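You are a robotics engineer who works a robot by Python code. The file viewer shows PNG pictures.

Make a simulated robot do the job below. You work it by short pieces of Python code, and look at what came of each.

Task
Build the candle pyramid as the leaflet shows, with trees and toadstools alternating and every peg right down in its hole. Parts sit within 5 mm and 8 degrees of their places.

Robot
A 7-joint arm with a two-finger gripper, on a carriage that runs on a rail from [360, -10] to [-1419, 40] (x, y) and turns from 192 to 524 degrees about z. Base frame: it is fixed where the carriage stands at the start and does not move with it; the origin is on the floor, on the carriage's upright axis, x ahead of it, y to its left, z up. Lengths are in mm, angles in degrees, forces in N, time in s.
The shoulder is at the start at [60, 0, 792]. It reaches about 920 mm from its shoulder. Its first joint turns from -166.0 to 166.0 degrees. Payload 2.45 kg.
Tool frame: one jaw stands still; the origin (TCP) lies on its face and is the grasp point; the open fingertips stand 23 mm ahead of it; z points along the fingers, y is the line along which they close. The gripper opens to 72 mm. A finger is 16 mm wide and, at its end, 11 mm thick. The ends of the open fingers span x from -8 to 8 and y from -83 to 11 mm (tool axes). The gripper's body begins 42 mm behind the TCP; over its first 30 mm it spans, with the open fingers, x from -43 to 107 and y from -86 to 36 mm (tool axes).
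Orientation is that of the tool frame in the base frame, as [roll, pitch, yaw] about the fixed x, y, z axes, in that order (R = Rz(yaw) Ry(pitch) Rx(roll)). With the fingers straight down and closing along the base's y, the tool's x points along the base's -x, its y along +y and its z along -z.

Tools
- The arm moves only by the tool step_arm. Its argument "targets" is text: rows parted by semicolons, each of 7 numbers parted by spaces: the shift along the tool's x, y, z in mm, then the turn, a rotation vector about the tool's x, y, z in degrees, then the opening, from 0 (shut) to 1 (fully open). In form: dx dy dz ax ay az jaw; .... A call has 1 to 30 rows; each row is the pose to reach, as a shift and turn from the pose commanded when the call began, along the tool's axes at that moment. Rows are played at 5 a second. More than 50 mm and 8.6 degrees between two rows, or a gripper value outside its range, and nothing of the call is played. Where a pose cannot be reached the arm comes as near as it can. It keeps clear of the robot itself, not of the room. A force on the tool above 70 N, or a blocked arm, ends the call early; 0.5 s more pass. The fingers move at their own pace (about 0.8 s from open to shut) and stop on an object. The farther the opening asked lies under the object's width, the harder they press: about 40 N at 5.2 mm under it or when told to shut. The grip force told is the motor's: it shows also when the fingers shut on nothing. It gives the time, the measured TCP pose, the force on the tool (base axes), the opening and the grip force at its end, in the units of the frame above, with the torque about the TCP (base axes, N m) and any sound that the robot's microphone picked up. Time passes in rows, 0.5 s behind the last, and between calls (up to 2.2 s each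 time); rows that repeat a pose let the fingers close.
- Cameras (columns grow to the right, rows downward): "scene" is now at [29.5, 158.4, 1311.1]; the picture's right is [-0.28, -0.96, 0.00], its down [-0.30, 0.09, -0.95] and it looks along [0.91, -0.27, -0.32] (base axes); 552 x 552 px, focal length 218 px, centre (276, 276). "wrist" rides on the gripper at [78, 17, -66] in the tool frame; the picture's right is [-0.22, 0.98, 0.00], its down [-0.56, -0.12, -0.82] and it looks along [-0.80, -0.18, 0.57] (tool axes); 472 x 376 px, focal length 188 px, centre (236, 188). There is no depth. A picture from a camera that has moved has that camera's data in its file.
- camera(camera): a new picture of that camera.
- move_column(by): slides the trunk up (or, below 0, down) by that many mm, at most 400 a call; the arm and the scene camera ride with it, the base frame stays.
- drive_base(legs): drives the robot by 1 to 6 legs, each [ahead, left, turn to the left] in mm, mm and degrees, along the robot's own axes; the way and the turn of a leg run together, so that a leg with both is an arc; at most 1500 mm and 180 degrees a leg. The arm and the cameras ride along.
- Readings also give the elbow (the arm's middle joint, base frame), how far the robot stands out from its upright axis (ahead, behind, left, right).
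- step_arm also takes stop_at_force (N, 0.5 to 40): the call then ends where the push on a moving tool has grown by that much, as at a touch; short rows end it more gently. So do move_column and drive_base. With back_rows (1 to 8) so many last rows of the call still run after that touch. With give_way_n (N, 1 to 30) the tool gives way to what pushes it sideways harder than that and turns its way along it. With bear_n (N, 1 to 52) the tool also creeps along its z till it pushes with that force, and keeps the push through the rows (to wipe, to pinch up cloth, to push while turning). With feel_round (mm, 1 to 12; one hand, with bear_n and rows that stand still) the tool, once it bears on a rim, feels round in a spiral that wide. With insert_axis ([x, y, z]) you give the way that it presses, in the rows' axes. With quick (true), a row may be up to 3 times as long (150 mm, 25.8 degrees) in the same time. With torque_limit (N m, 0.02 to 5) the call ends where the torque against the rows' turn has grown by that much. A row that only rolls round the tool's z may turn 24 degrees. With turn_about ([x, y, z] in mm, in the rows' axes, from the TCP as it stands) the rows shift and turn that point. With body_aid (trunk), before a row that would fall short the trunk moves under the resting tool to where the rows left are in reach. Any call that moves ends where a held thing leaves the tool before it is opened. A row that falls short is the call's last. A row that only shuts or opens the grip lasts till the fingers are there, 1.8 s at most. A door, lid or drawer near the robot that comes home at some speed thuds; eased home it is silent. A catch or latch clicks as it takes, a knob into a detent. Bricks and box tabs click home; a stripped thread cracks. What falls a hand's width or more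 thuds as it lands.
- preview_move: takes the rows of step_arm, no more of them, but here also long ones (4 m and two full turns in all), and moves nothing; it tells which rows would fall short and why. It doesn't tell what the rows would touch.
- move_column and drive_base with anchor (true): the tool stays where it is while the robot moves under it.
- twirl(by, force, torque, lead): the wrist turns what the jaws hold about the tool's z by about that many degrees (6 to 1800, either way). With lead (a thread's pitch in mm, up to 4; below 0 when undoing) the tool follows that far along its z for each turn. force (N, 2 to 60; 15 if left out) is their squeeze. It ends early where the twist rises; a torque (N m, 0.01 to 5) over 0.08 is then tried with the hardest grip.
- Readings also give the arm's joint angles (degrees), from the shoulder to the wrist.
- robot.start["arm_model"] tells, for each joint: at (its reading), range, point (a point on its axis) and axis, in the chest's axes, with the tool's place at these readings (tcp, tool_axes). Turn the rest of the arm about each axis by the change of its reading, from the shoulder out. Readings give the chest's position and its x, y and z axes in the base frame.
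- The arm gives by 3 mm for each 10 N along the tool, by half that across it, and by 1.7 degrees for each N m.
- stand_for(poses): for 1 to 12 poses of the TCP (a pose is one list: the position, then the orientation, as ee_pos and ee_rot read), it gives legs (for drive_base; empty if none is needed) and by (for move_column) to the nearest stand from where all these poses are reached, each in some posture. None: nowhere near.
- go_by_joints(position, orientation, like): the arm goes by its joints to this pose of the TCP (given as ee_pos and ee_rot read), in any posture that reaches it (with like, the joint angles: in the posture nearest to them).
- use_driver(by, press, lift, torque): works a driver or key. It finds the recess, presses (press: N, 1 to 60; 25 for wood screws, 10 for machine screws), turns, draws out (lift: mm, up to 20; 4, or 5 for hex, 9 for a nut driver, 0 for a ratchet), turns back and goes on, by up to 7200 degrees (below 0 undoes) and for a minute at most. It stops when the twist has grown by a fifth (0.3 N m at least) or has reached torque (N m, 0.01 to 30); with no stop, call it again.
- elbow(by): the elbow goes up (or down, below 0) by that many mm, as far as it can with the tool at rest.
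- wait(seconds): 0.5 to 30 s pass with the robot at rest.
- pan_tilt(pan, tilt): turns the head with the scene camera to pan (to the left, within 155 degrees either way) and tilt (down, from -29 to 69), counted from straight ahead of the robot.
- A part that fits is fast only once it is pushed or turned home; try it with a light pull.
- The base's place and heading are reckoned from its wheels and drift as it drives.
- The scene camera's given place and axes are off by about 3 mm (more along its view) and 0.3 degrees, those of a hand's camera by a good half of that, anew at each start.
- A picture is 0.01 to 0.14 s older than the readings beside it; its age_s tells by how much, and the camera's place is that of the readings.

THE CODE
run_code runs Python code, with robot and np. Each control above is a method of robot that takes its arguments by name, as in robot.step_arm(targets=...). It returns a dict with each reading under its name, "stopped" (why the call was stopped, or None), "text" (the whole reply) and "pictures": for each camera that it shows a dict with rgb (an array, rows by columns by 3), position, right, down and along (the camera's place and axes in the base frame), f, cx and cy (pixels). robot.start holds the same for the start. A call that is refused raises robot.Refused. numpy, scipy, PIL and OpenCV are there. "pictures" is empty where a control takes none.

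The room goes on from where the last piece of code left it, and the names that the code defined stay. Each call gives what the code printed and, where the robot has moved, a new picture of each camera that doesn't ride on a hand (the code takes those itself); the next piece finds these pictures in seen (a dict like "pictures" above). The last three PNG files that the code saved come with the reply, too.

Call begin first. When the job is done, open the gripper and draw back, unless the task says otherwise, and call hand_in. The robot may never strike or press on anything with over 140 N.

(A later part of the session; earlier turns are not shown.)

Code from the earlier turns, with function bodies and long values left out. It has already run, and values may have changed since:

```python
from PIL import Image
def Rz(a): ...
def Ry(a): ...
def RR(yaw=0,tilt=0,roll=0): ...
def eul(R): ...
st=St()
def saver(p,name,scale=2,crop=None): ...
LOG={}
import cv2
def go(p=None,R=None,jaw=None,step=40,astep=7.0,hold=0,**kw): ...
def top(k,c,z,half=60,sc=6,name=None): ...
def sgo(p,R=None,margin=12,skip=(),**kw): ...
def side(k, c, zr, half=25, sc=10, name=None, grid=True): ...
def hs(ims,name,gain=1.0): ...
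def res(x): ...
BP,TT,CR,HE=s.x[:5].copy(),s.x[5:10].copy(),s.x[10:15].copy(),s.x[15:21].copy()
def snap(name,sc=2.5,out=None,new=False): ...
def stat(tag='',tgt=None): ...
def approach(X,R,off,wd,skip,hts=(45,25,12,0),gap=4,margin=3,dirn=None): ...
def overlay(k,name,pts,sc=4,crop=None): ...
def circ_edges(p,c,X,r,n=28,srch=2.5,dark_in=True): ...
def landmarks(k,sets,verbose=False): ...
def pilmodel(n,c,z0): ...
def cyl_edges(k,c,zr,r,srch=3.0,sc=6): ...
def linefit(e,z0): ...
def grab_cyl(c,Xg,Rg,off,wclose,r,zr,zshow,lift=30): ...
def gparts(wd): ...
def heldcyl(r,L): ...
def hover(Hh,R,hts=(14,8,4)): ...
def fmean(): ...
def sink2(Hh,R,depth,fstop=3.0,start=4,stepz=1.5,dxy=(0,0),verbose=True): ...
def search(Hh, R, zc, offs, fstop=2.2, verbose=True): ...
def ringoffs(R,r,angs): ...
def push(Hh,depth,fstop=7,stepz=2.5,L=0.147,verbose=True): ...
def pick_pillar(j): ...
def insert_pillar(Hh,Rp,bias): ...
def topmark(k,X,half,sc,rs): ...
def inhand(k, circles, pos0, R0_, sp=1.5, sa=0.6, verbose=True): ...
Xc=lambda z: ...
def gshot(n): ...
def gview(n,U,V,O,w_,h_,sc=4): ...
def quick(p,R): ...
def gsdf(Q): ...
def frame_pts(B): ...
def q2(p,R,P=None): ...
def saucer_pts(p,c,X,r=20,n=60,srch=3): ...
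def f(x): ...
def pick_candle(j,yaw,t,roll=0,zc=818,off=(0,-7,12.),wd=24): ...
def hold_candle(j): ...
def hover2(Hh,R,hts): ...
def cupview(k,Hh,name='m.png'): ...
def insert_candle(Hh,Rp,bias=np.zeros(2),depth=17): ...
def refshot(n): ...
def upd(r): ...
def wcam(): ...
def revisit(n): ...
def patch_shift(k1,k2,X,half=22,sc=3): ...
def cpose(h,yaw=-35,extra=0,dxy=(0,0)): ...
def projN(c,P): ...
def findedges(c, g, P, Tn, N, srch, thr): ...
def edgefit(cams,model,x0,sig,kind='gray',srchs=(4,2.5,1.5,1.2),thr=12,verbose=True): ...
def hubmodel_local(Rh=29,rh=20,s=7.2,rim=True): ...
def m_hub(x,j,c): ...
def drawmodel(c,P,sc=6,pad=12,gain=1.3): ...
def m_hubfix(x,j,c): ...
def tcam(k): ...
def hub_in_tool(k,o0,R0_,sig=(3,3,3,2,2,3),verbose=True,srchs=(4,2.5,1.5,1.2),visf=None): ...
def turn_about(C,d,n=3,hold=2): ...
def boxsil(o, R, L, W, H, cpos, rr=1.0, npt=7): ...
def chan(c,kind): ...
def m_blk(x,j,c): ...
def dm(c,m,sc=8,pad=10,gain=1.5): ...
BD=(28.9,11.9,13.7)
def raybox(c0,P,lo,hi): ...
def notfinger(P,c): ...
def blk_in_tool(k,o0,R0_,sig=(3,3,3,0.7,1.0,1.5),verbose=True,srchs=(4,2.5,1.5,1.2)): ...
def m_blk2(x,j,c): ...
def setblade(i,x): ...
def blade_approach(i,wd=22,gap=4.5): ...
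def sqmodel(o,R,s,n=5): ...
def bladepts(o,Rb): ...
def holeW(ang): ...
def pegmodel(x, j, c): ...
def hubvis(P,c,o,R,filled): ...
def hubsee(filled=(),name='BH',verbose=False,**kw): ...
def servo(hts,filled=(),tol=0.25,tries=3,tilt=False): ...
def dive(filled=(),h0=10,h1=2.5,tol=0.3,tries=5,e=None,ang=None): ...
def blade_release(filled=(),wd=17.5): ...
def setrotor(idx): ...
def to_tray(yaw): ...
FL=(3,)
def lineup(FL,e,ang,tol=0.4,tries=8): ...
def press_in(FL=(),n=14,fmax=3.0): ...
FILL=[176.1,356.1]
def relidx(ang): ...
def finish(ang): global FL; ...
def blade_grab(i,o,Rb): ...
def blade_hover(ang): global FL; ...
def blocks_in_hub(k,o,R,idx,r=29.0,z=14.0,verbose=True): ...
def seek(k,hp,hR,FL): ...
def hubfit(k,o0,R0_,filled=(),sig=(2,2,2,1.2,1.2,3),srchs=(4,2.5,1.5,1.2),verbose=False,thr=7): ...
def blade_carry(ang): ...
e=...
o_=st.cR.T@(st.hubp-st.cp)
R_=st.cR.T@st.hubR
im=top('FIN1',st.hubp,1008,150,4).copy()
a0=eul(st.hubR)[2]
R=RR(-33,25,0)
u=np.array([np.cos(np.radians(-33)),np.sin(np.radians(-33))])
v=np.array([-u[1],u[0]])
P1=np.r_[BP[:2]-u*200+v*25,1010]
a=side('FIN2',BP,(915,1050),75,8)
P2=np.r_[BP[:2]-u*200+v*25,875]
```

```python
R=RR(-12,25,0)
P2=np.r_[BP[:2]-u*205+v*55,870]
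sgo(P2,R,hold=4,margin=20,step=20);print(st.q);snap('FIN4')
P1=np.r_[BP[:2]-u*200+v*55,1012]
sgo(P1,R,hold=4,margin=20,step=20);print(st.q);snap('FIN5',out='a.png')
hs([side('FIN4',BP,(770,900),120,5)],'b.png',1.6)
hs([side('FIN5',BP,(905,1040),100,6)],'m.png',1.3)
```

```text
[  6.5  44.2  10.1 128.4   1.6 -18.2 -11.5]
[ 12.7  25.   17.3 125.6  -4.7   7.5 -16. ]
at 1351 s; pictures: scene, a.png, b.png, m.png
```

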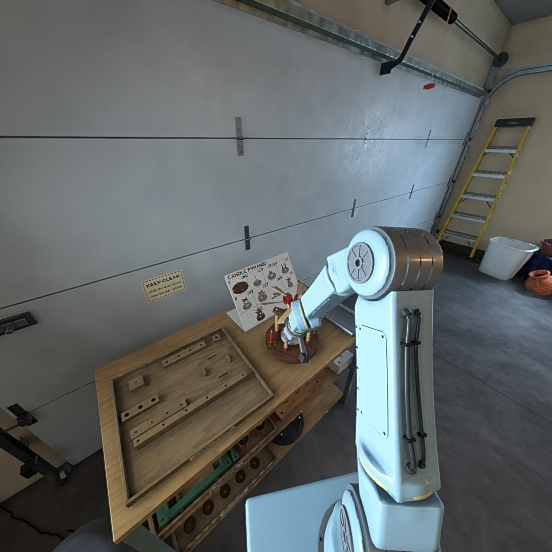

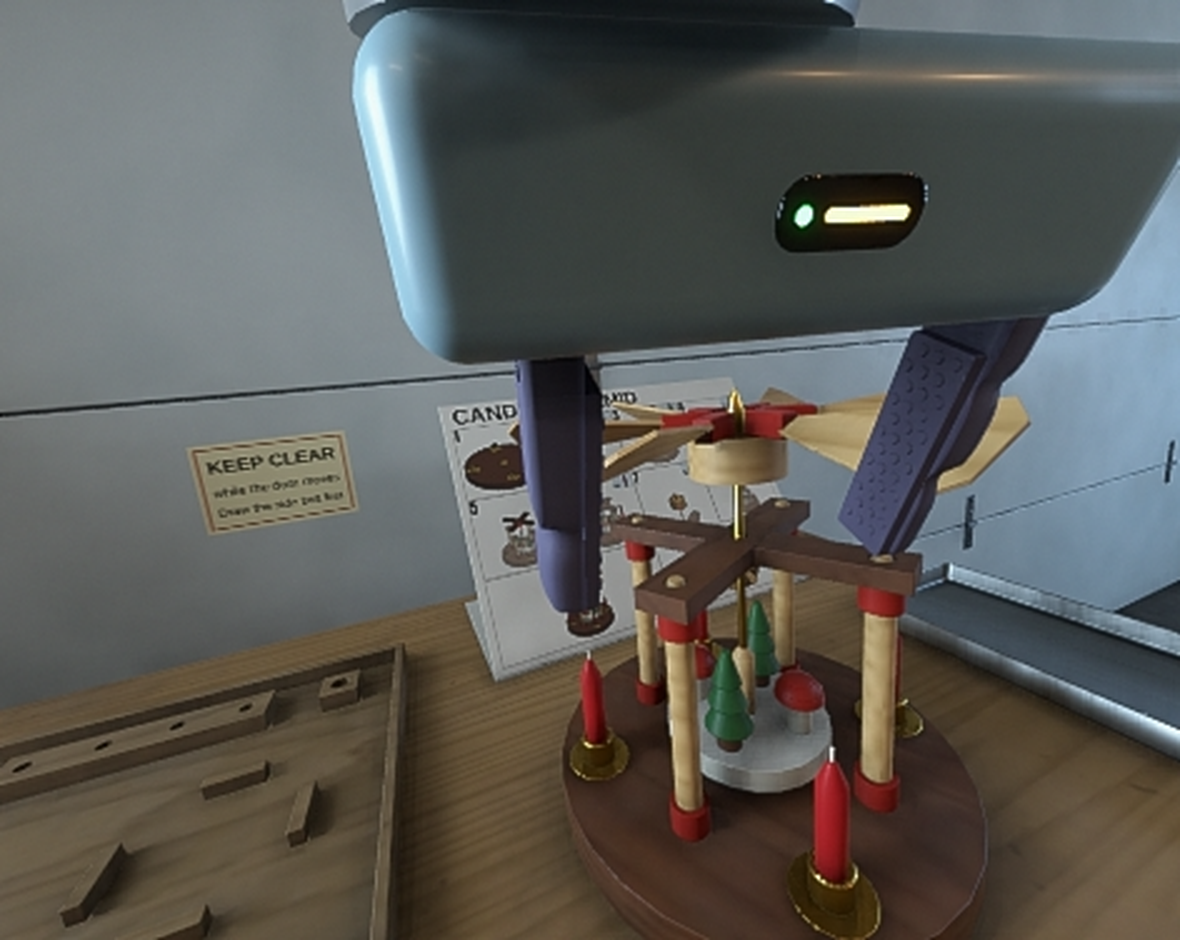

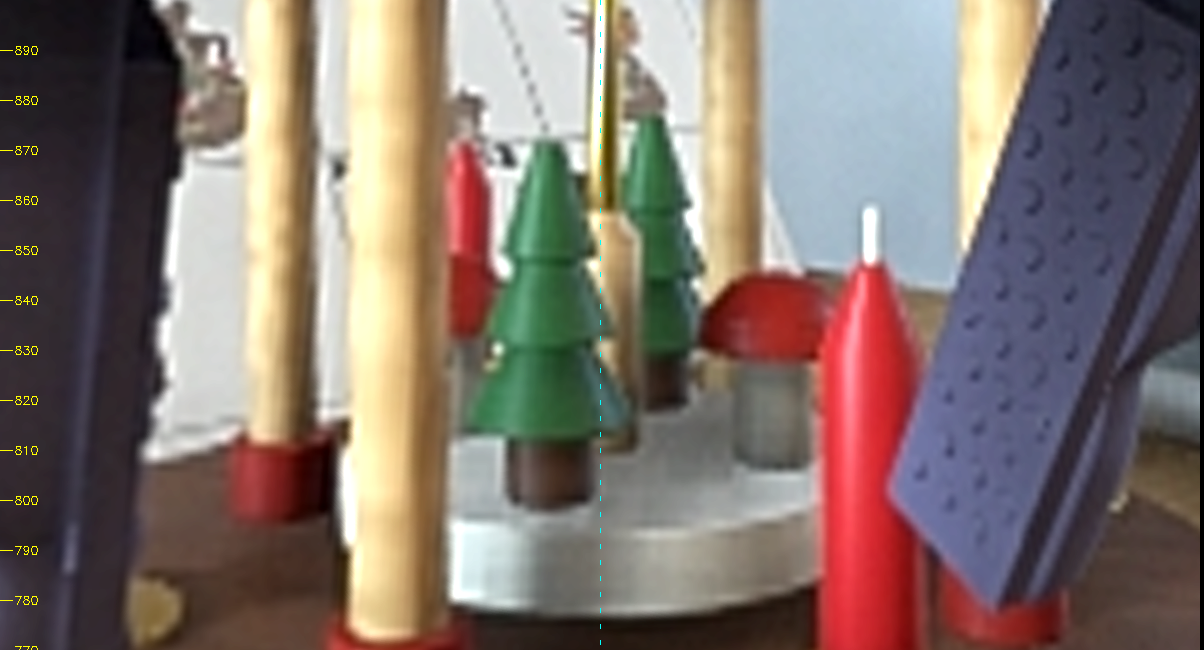

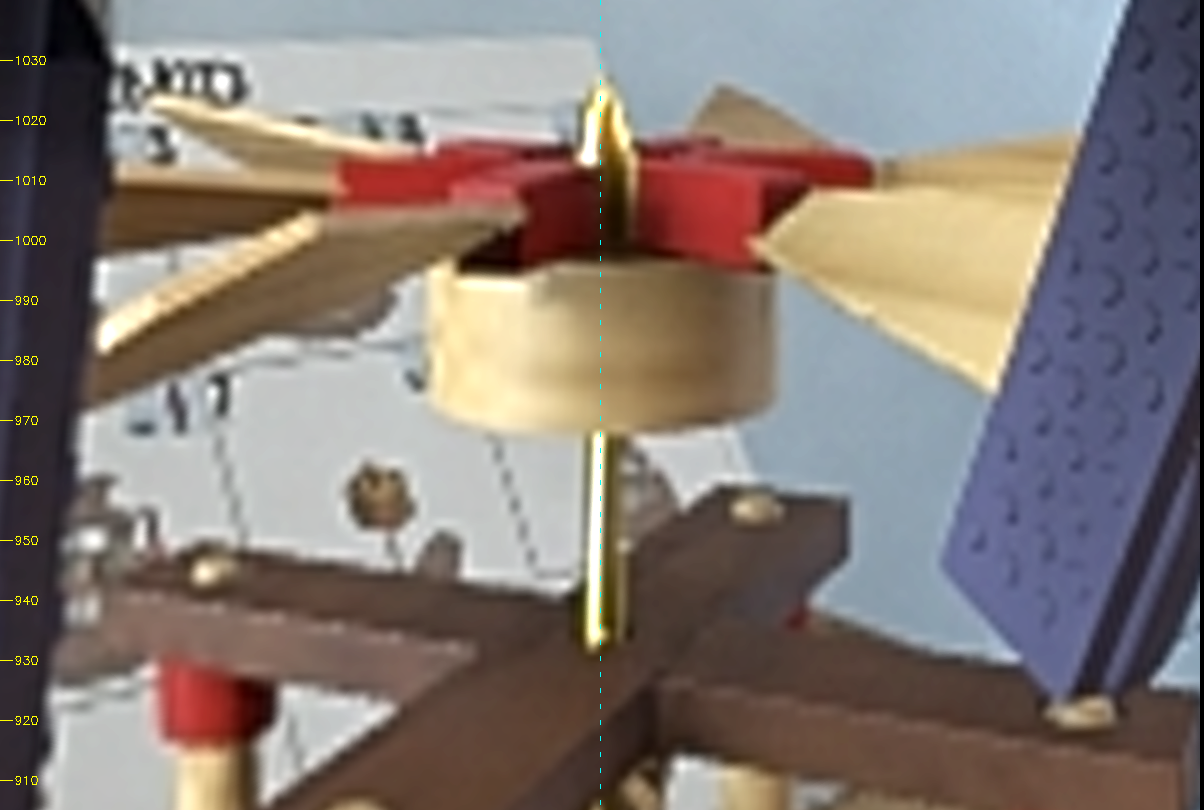

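```python
p=LOG['BR1']
o_,R_,m=hubfit('BR1',p['cR'].T@(np.array([966.2,-400.5,1001.2])-p['cp']),p['cR'].T@Rz(116.9),(0,1,2,3,4,5),verbose=True)
c=tcam('BR1')
for i in range(6):
    def mm(x,j,c):
        Rk=R_@Rz(60*i);P,T_,N,V,_=boxsil(o_+Rk@x[:3],Rk@Rz(180+x[3])@Ry(x[4]),*BD,c['position'],npt=9);return P,T_,N,V&notfinger(P,c)
    x=edgefit([c],mm,[29.3,0,14,0,0],[0.15,0.15,3,3,0.7],kind='red',thr=6,verbose=False);print(i,'top above hub %.1f yaw %.1f pitch %.1f'%(x[2],x[3],x[4]))
sgo(st.cp+[-20,20,90],hold=0,margin=25)
sgo([760,-60,1130],RR(-5,10,0),hold=2,margin=30);stat();print(st.q)
robot.wait(seconds=5)
s=robot.camera(camera='scene');pic=s['pictures']['scene']
Image.fromarray(np.asarray(pic['rgb']).astype(np.uint8)).crop((80,230,390,520)).resize((1240,1160),Image.LANCZOS).save('a.png');print(s.get('text','')[:300])
```

```text
fit [33.72 -9.15 60.79 -0.98  0.67  0.06] sd [0.06 0.05 0.13 0.22 0.2  0.07] n [4, 81] med 0.33
0 top above hub 14.1 yaw -0.7 pitch -0.3
1 top above hub 13.7 yaw 0.0 pitch -0.5
2 top above hub 15.0 yaw 2.5 pitch 0.1
3 top above hub 14.4 yaw -0.2 pitch -0.2
4 top above hub 14.0 yaw 0.1 pitch -1.4
5 top above hub 13.9 yaw 4.2 pitch -0.3
 cmd [ 757.6  -61.6 1128. ] meas-cmd [-0.2 -0.1 -0.2] [-0.01  0.   -0.01] F [-0.1  0.6  0. ] M [ 0.   -0.05 -0.01] w 72.2 g 0.0
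[  2.8   1.4  30.4 129.4 -13.9  46.   -8.3]
taken
at 1359 s; pictures: scene, a.png
```

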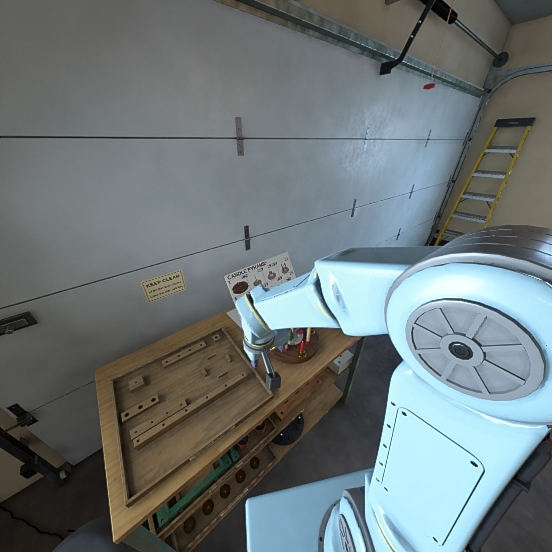

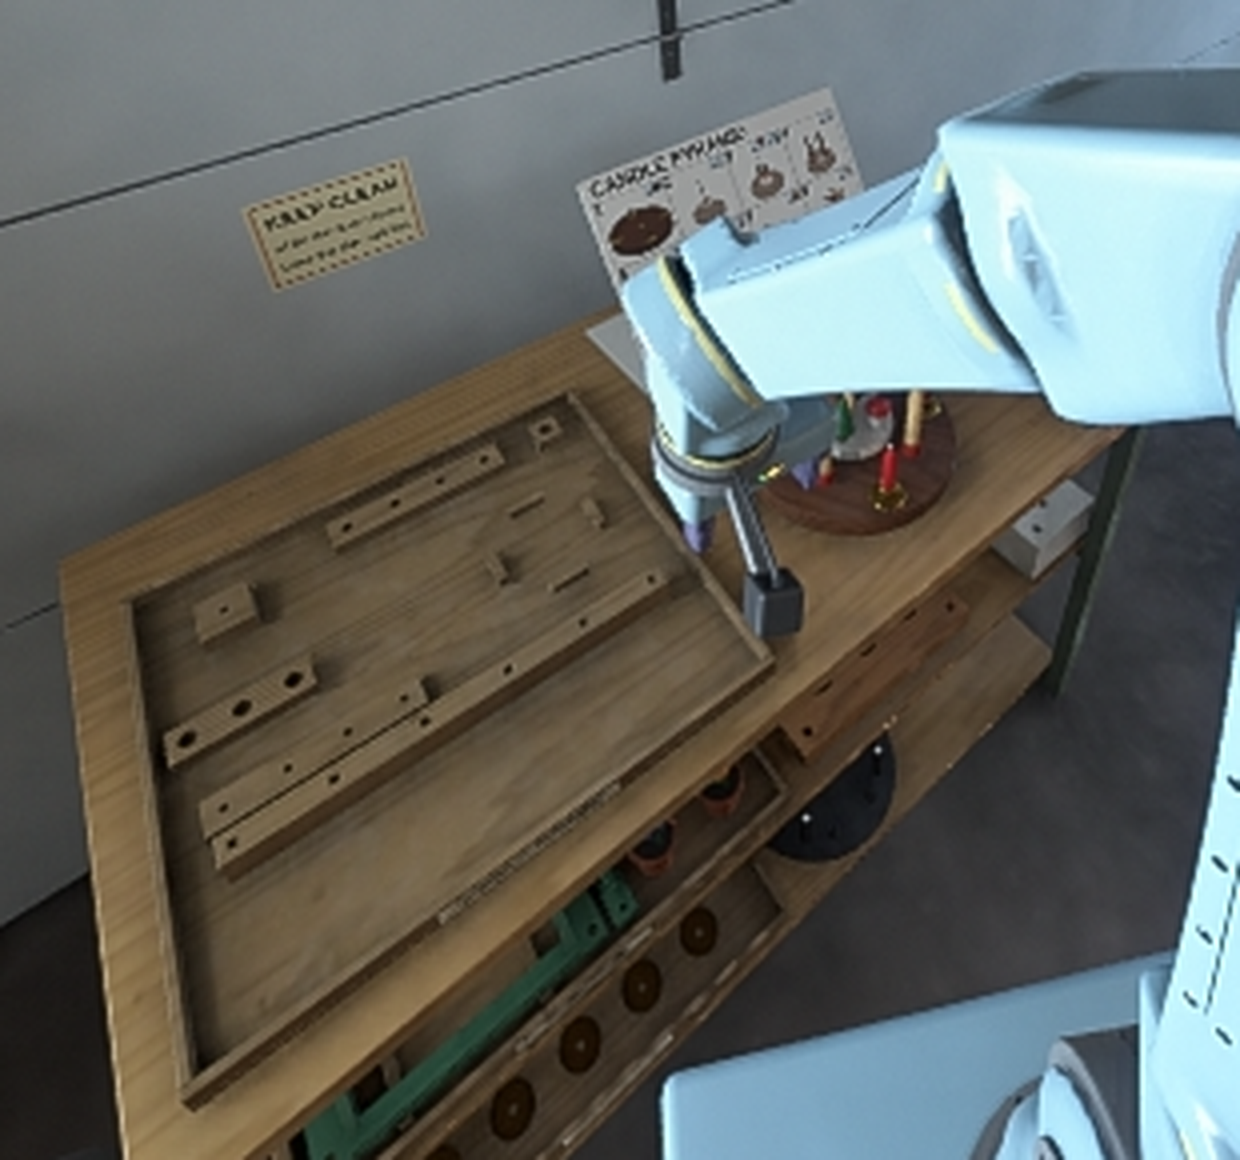

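```python
snap('FIN6',new=True,out='b.png')
sgo([800,260,1080],RR(20,5,0),hold=2,margin=30);stat();print(st.q)
robot.wait(seconds=3)
s=robot.camera(camera='scene');pic=s['pictures']['scene']
Image.fromarray(np.asarray(pic['rgb']).astype(np.uint8)).crop((210,240,390,400)).resize((1080,960),Image.LANCZOS).save('a.png')
```

```text
cmd [ 801.8  261.3 1079.7] meas-cmd [ 0.2  0.1 -0. ] [0.   0.   0.02] F [-0.1 -0.8  0.2] M [-0.03 -0.01  0.  ] w 72.2 g 0.1
[-40.6  29.3  38.1 104.2 -41.5  58.7  24.4]
at 1364 s; pictures: scene, b.png, a.png
```

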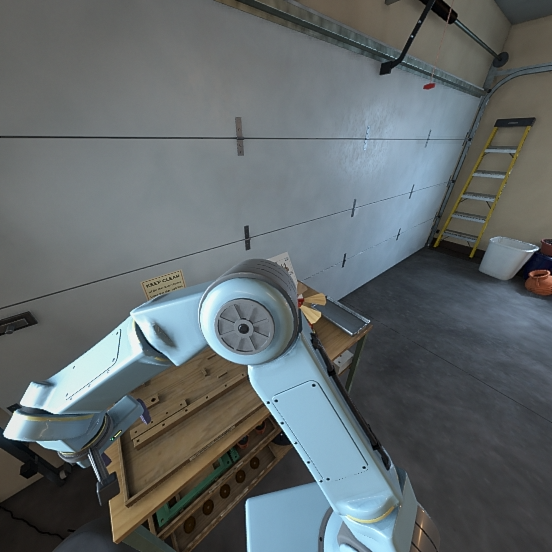

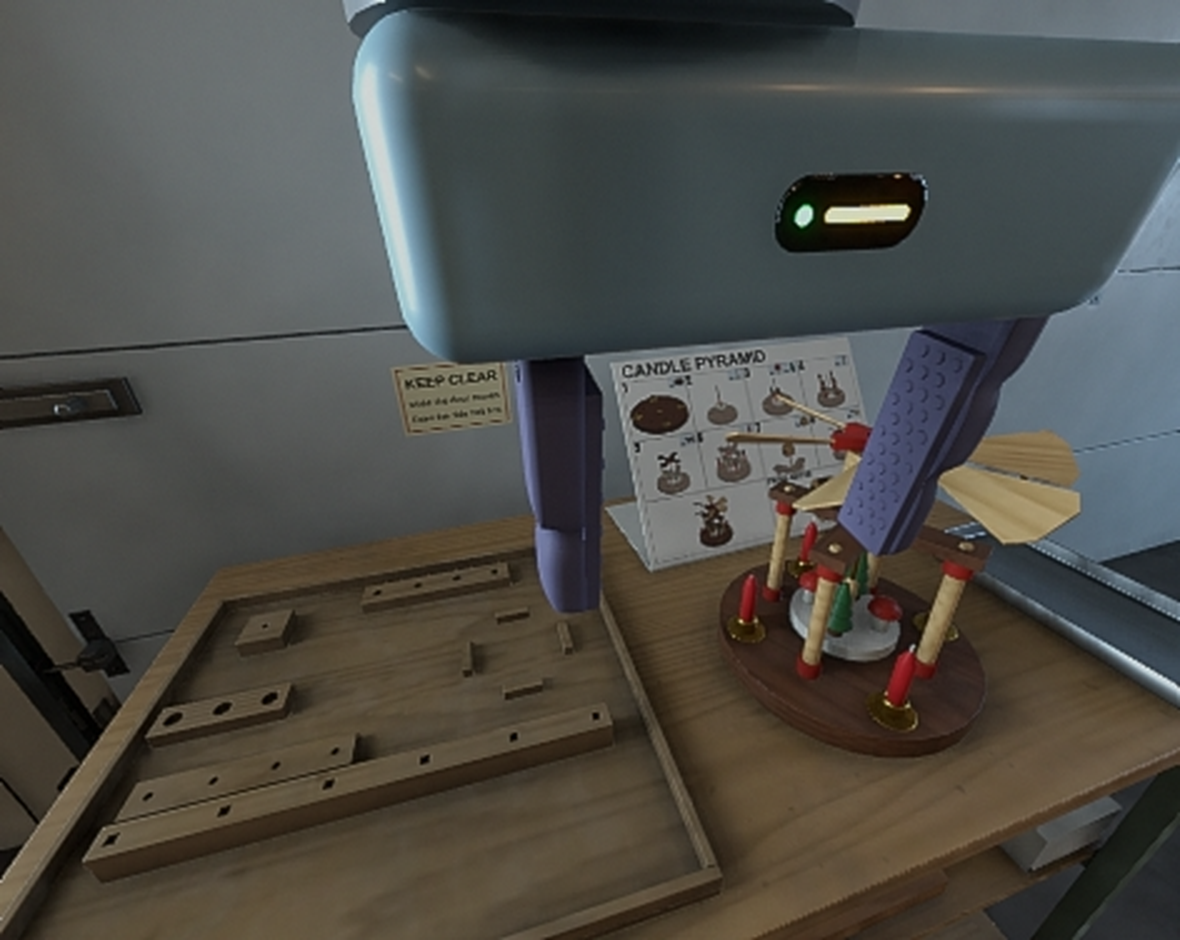

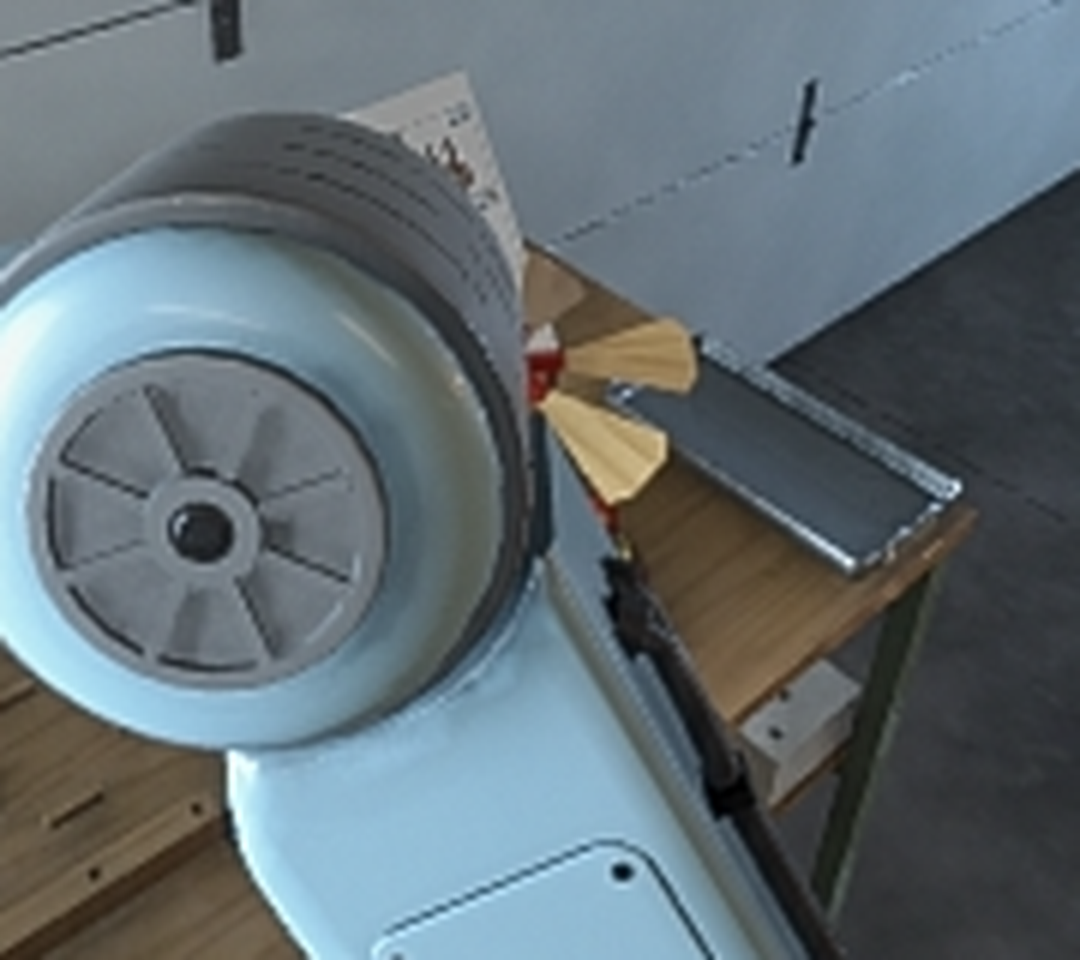

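Request:
hand_in()

```text
Handed in.
```

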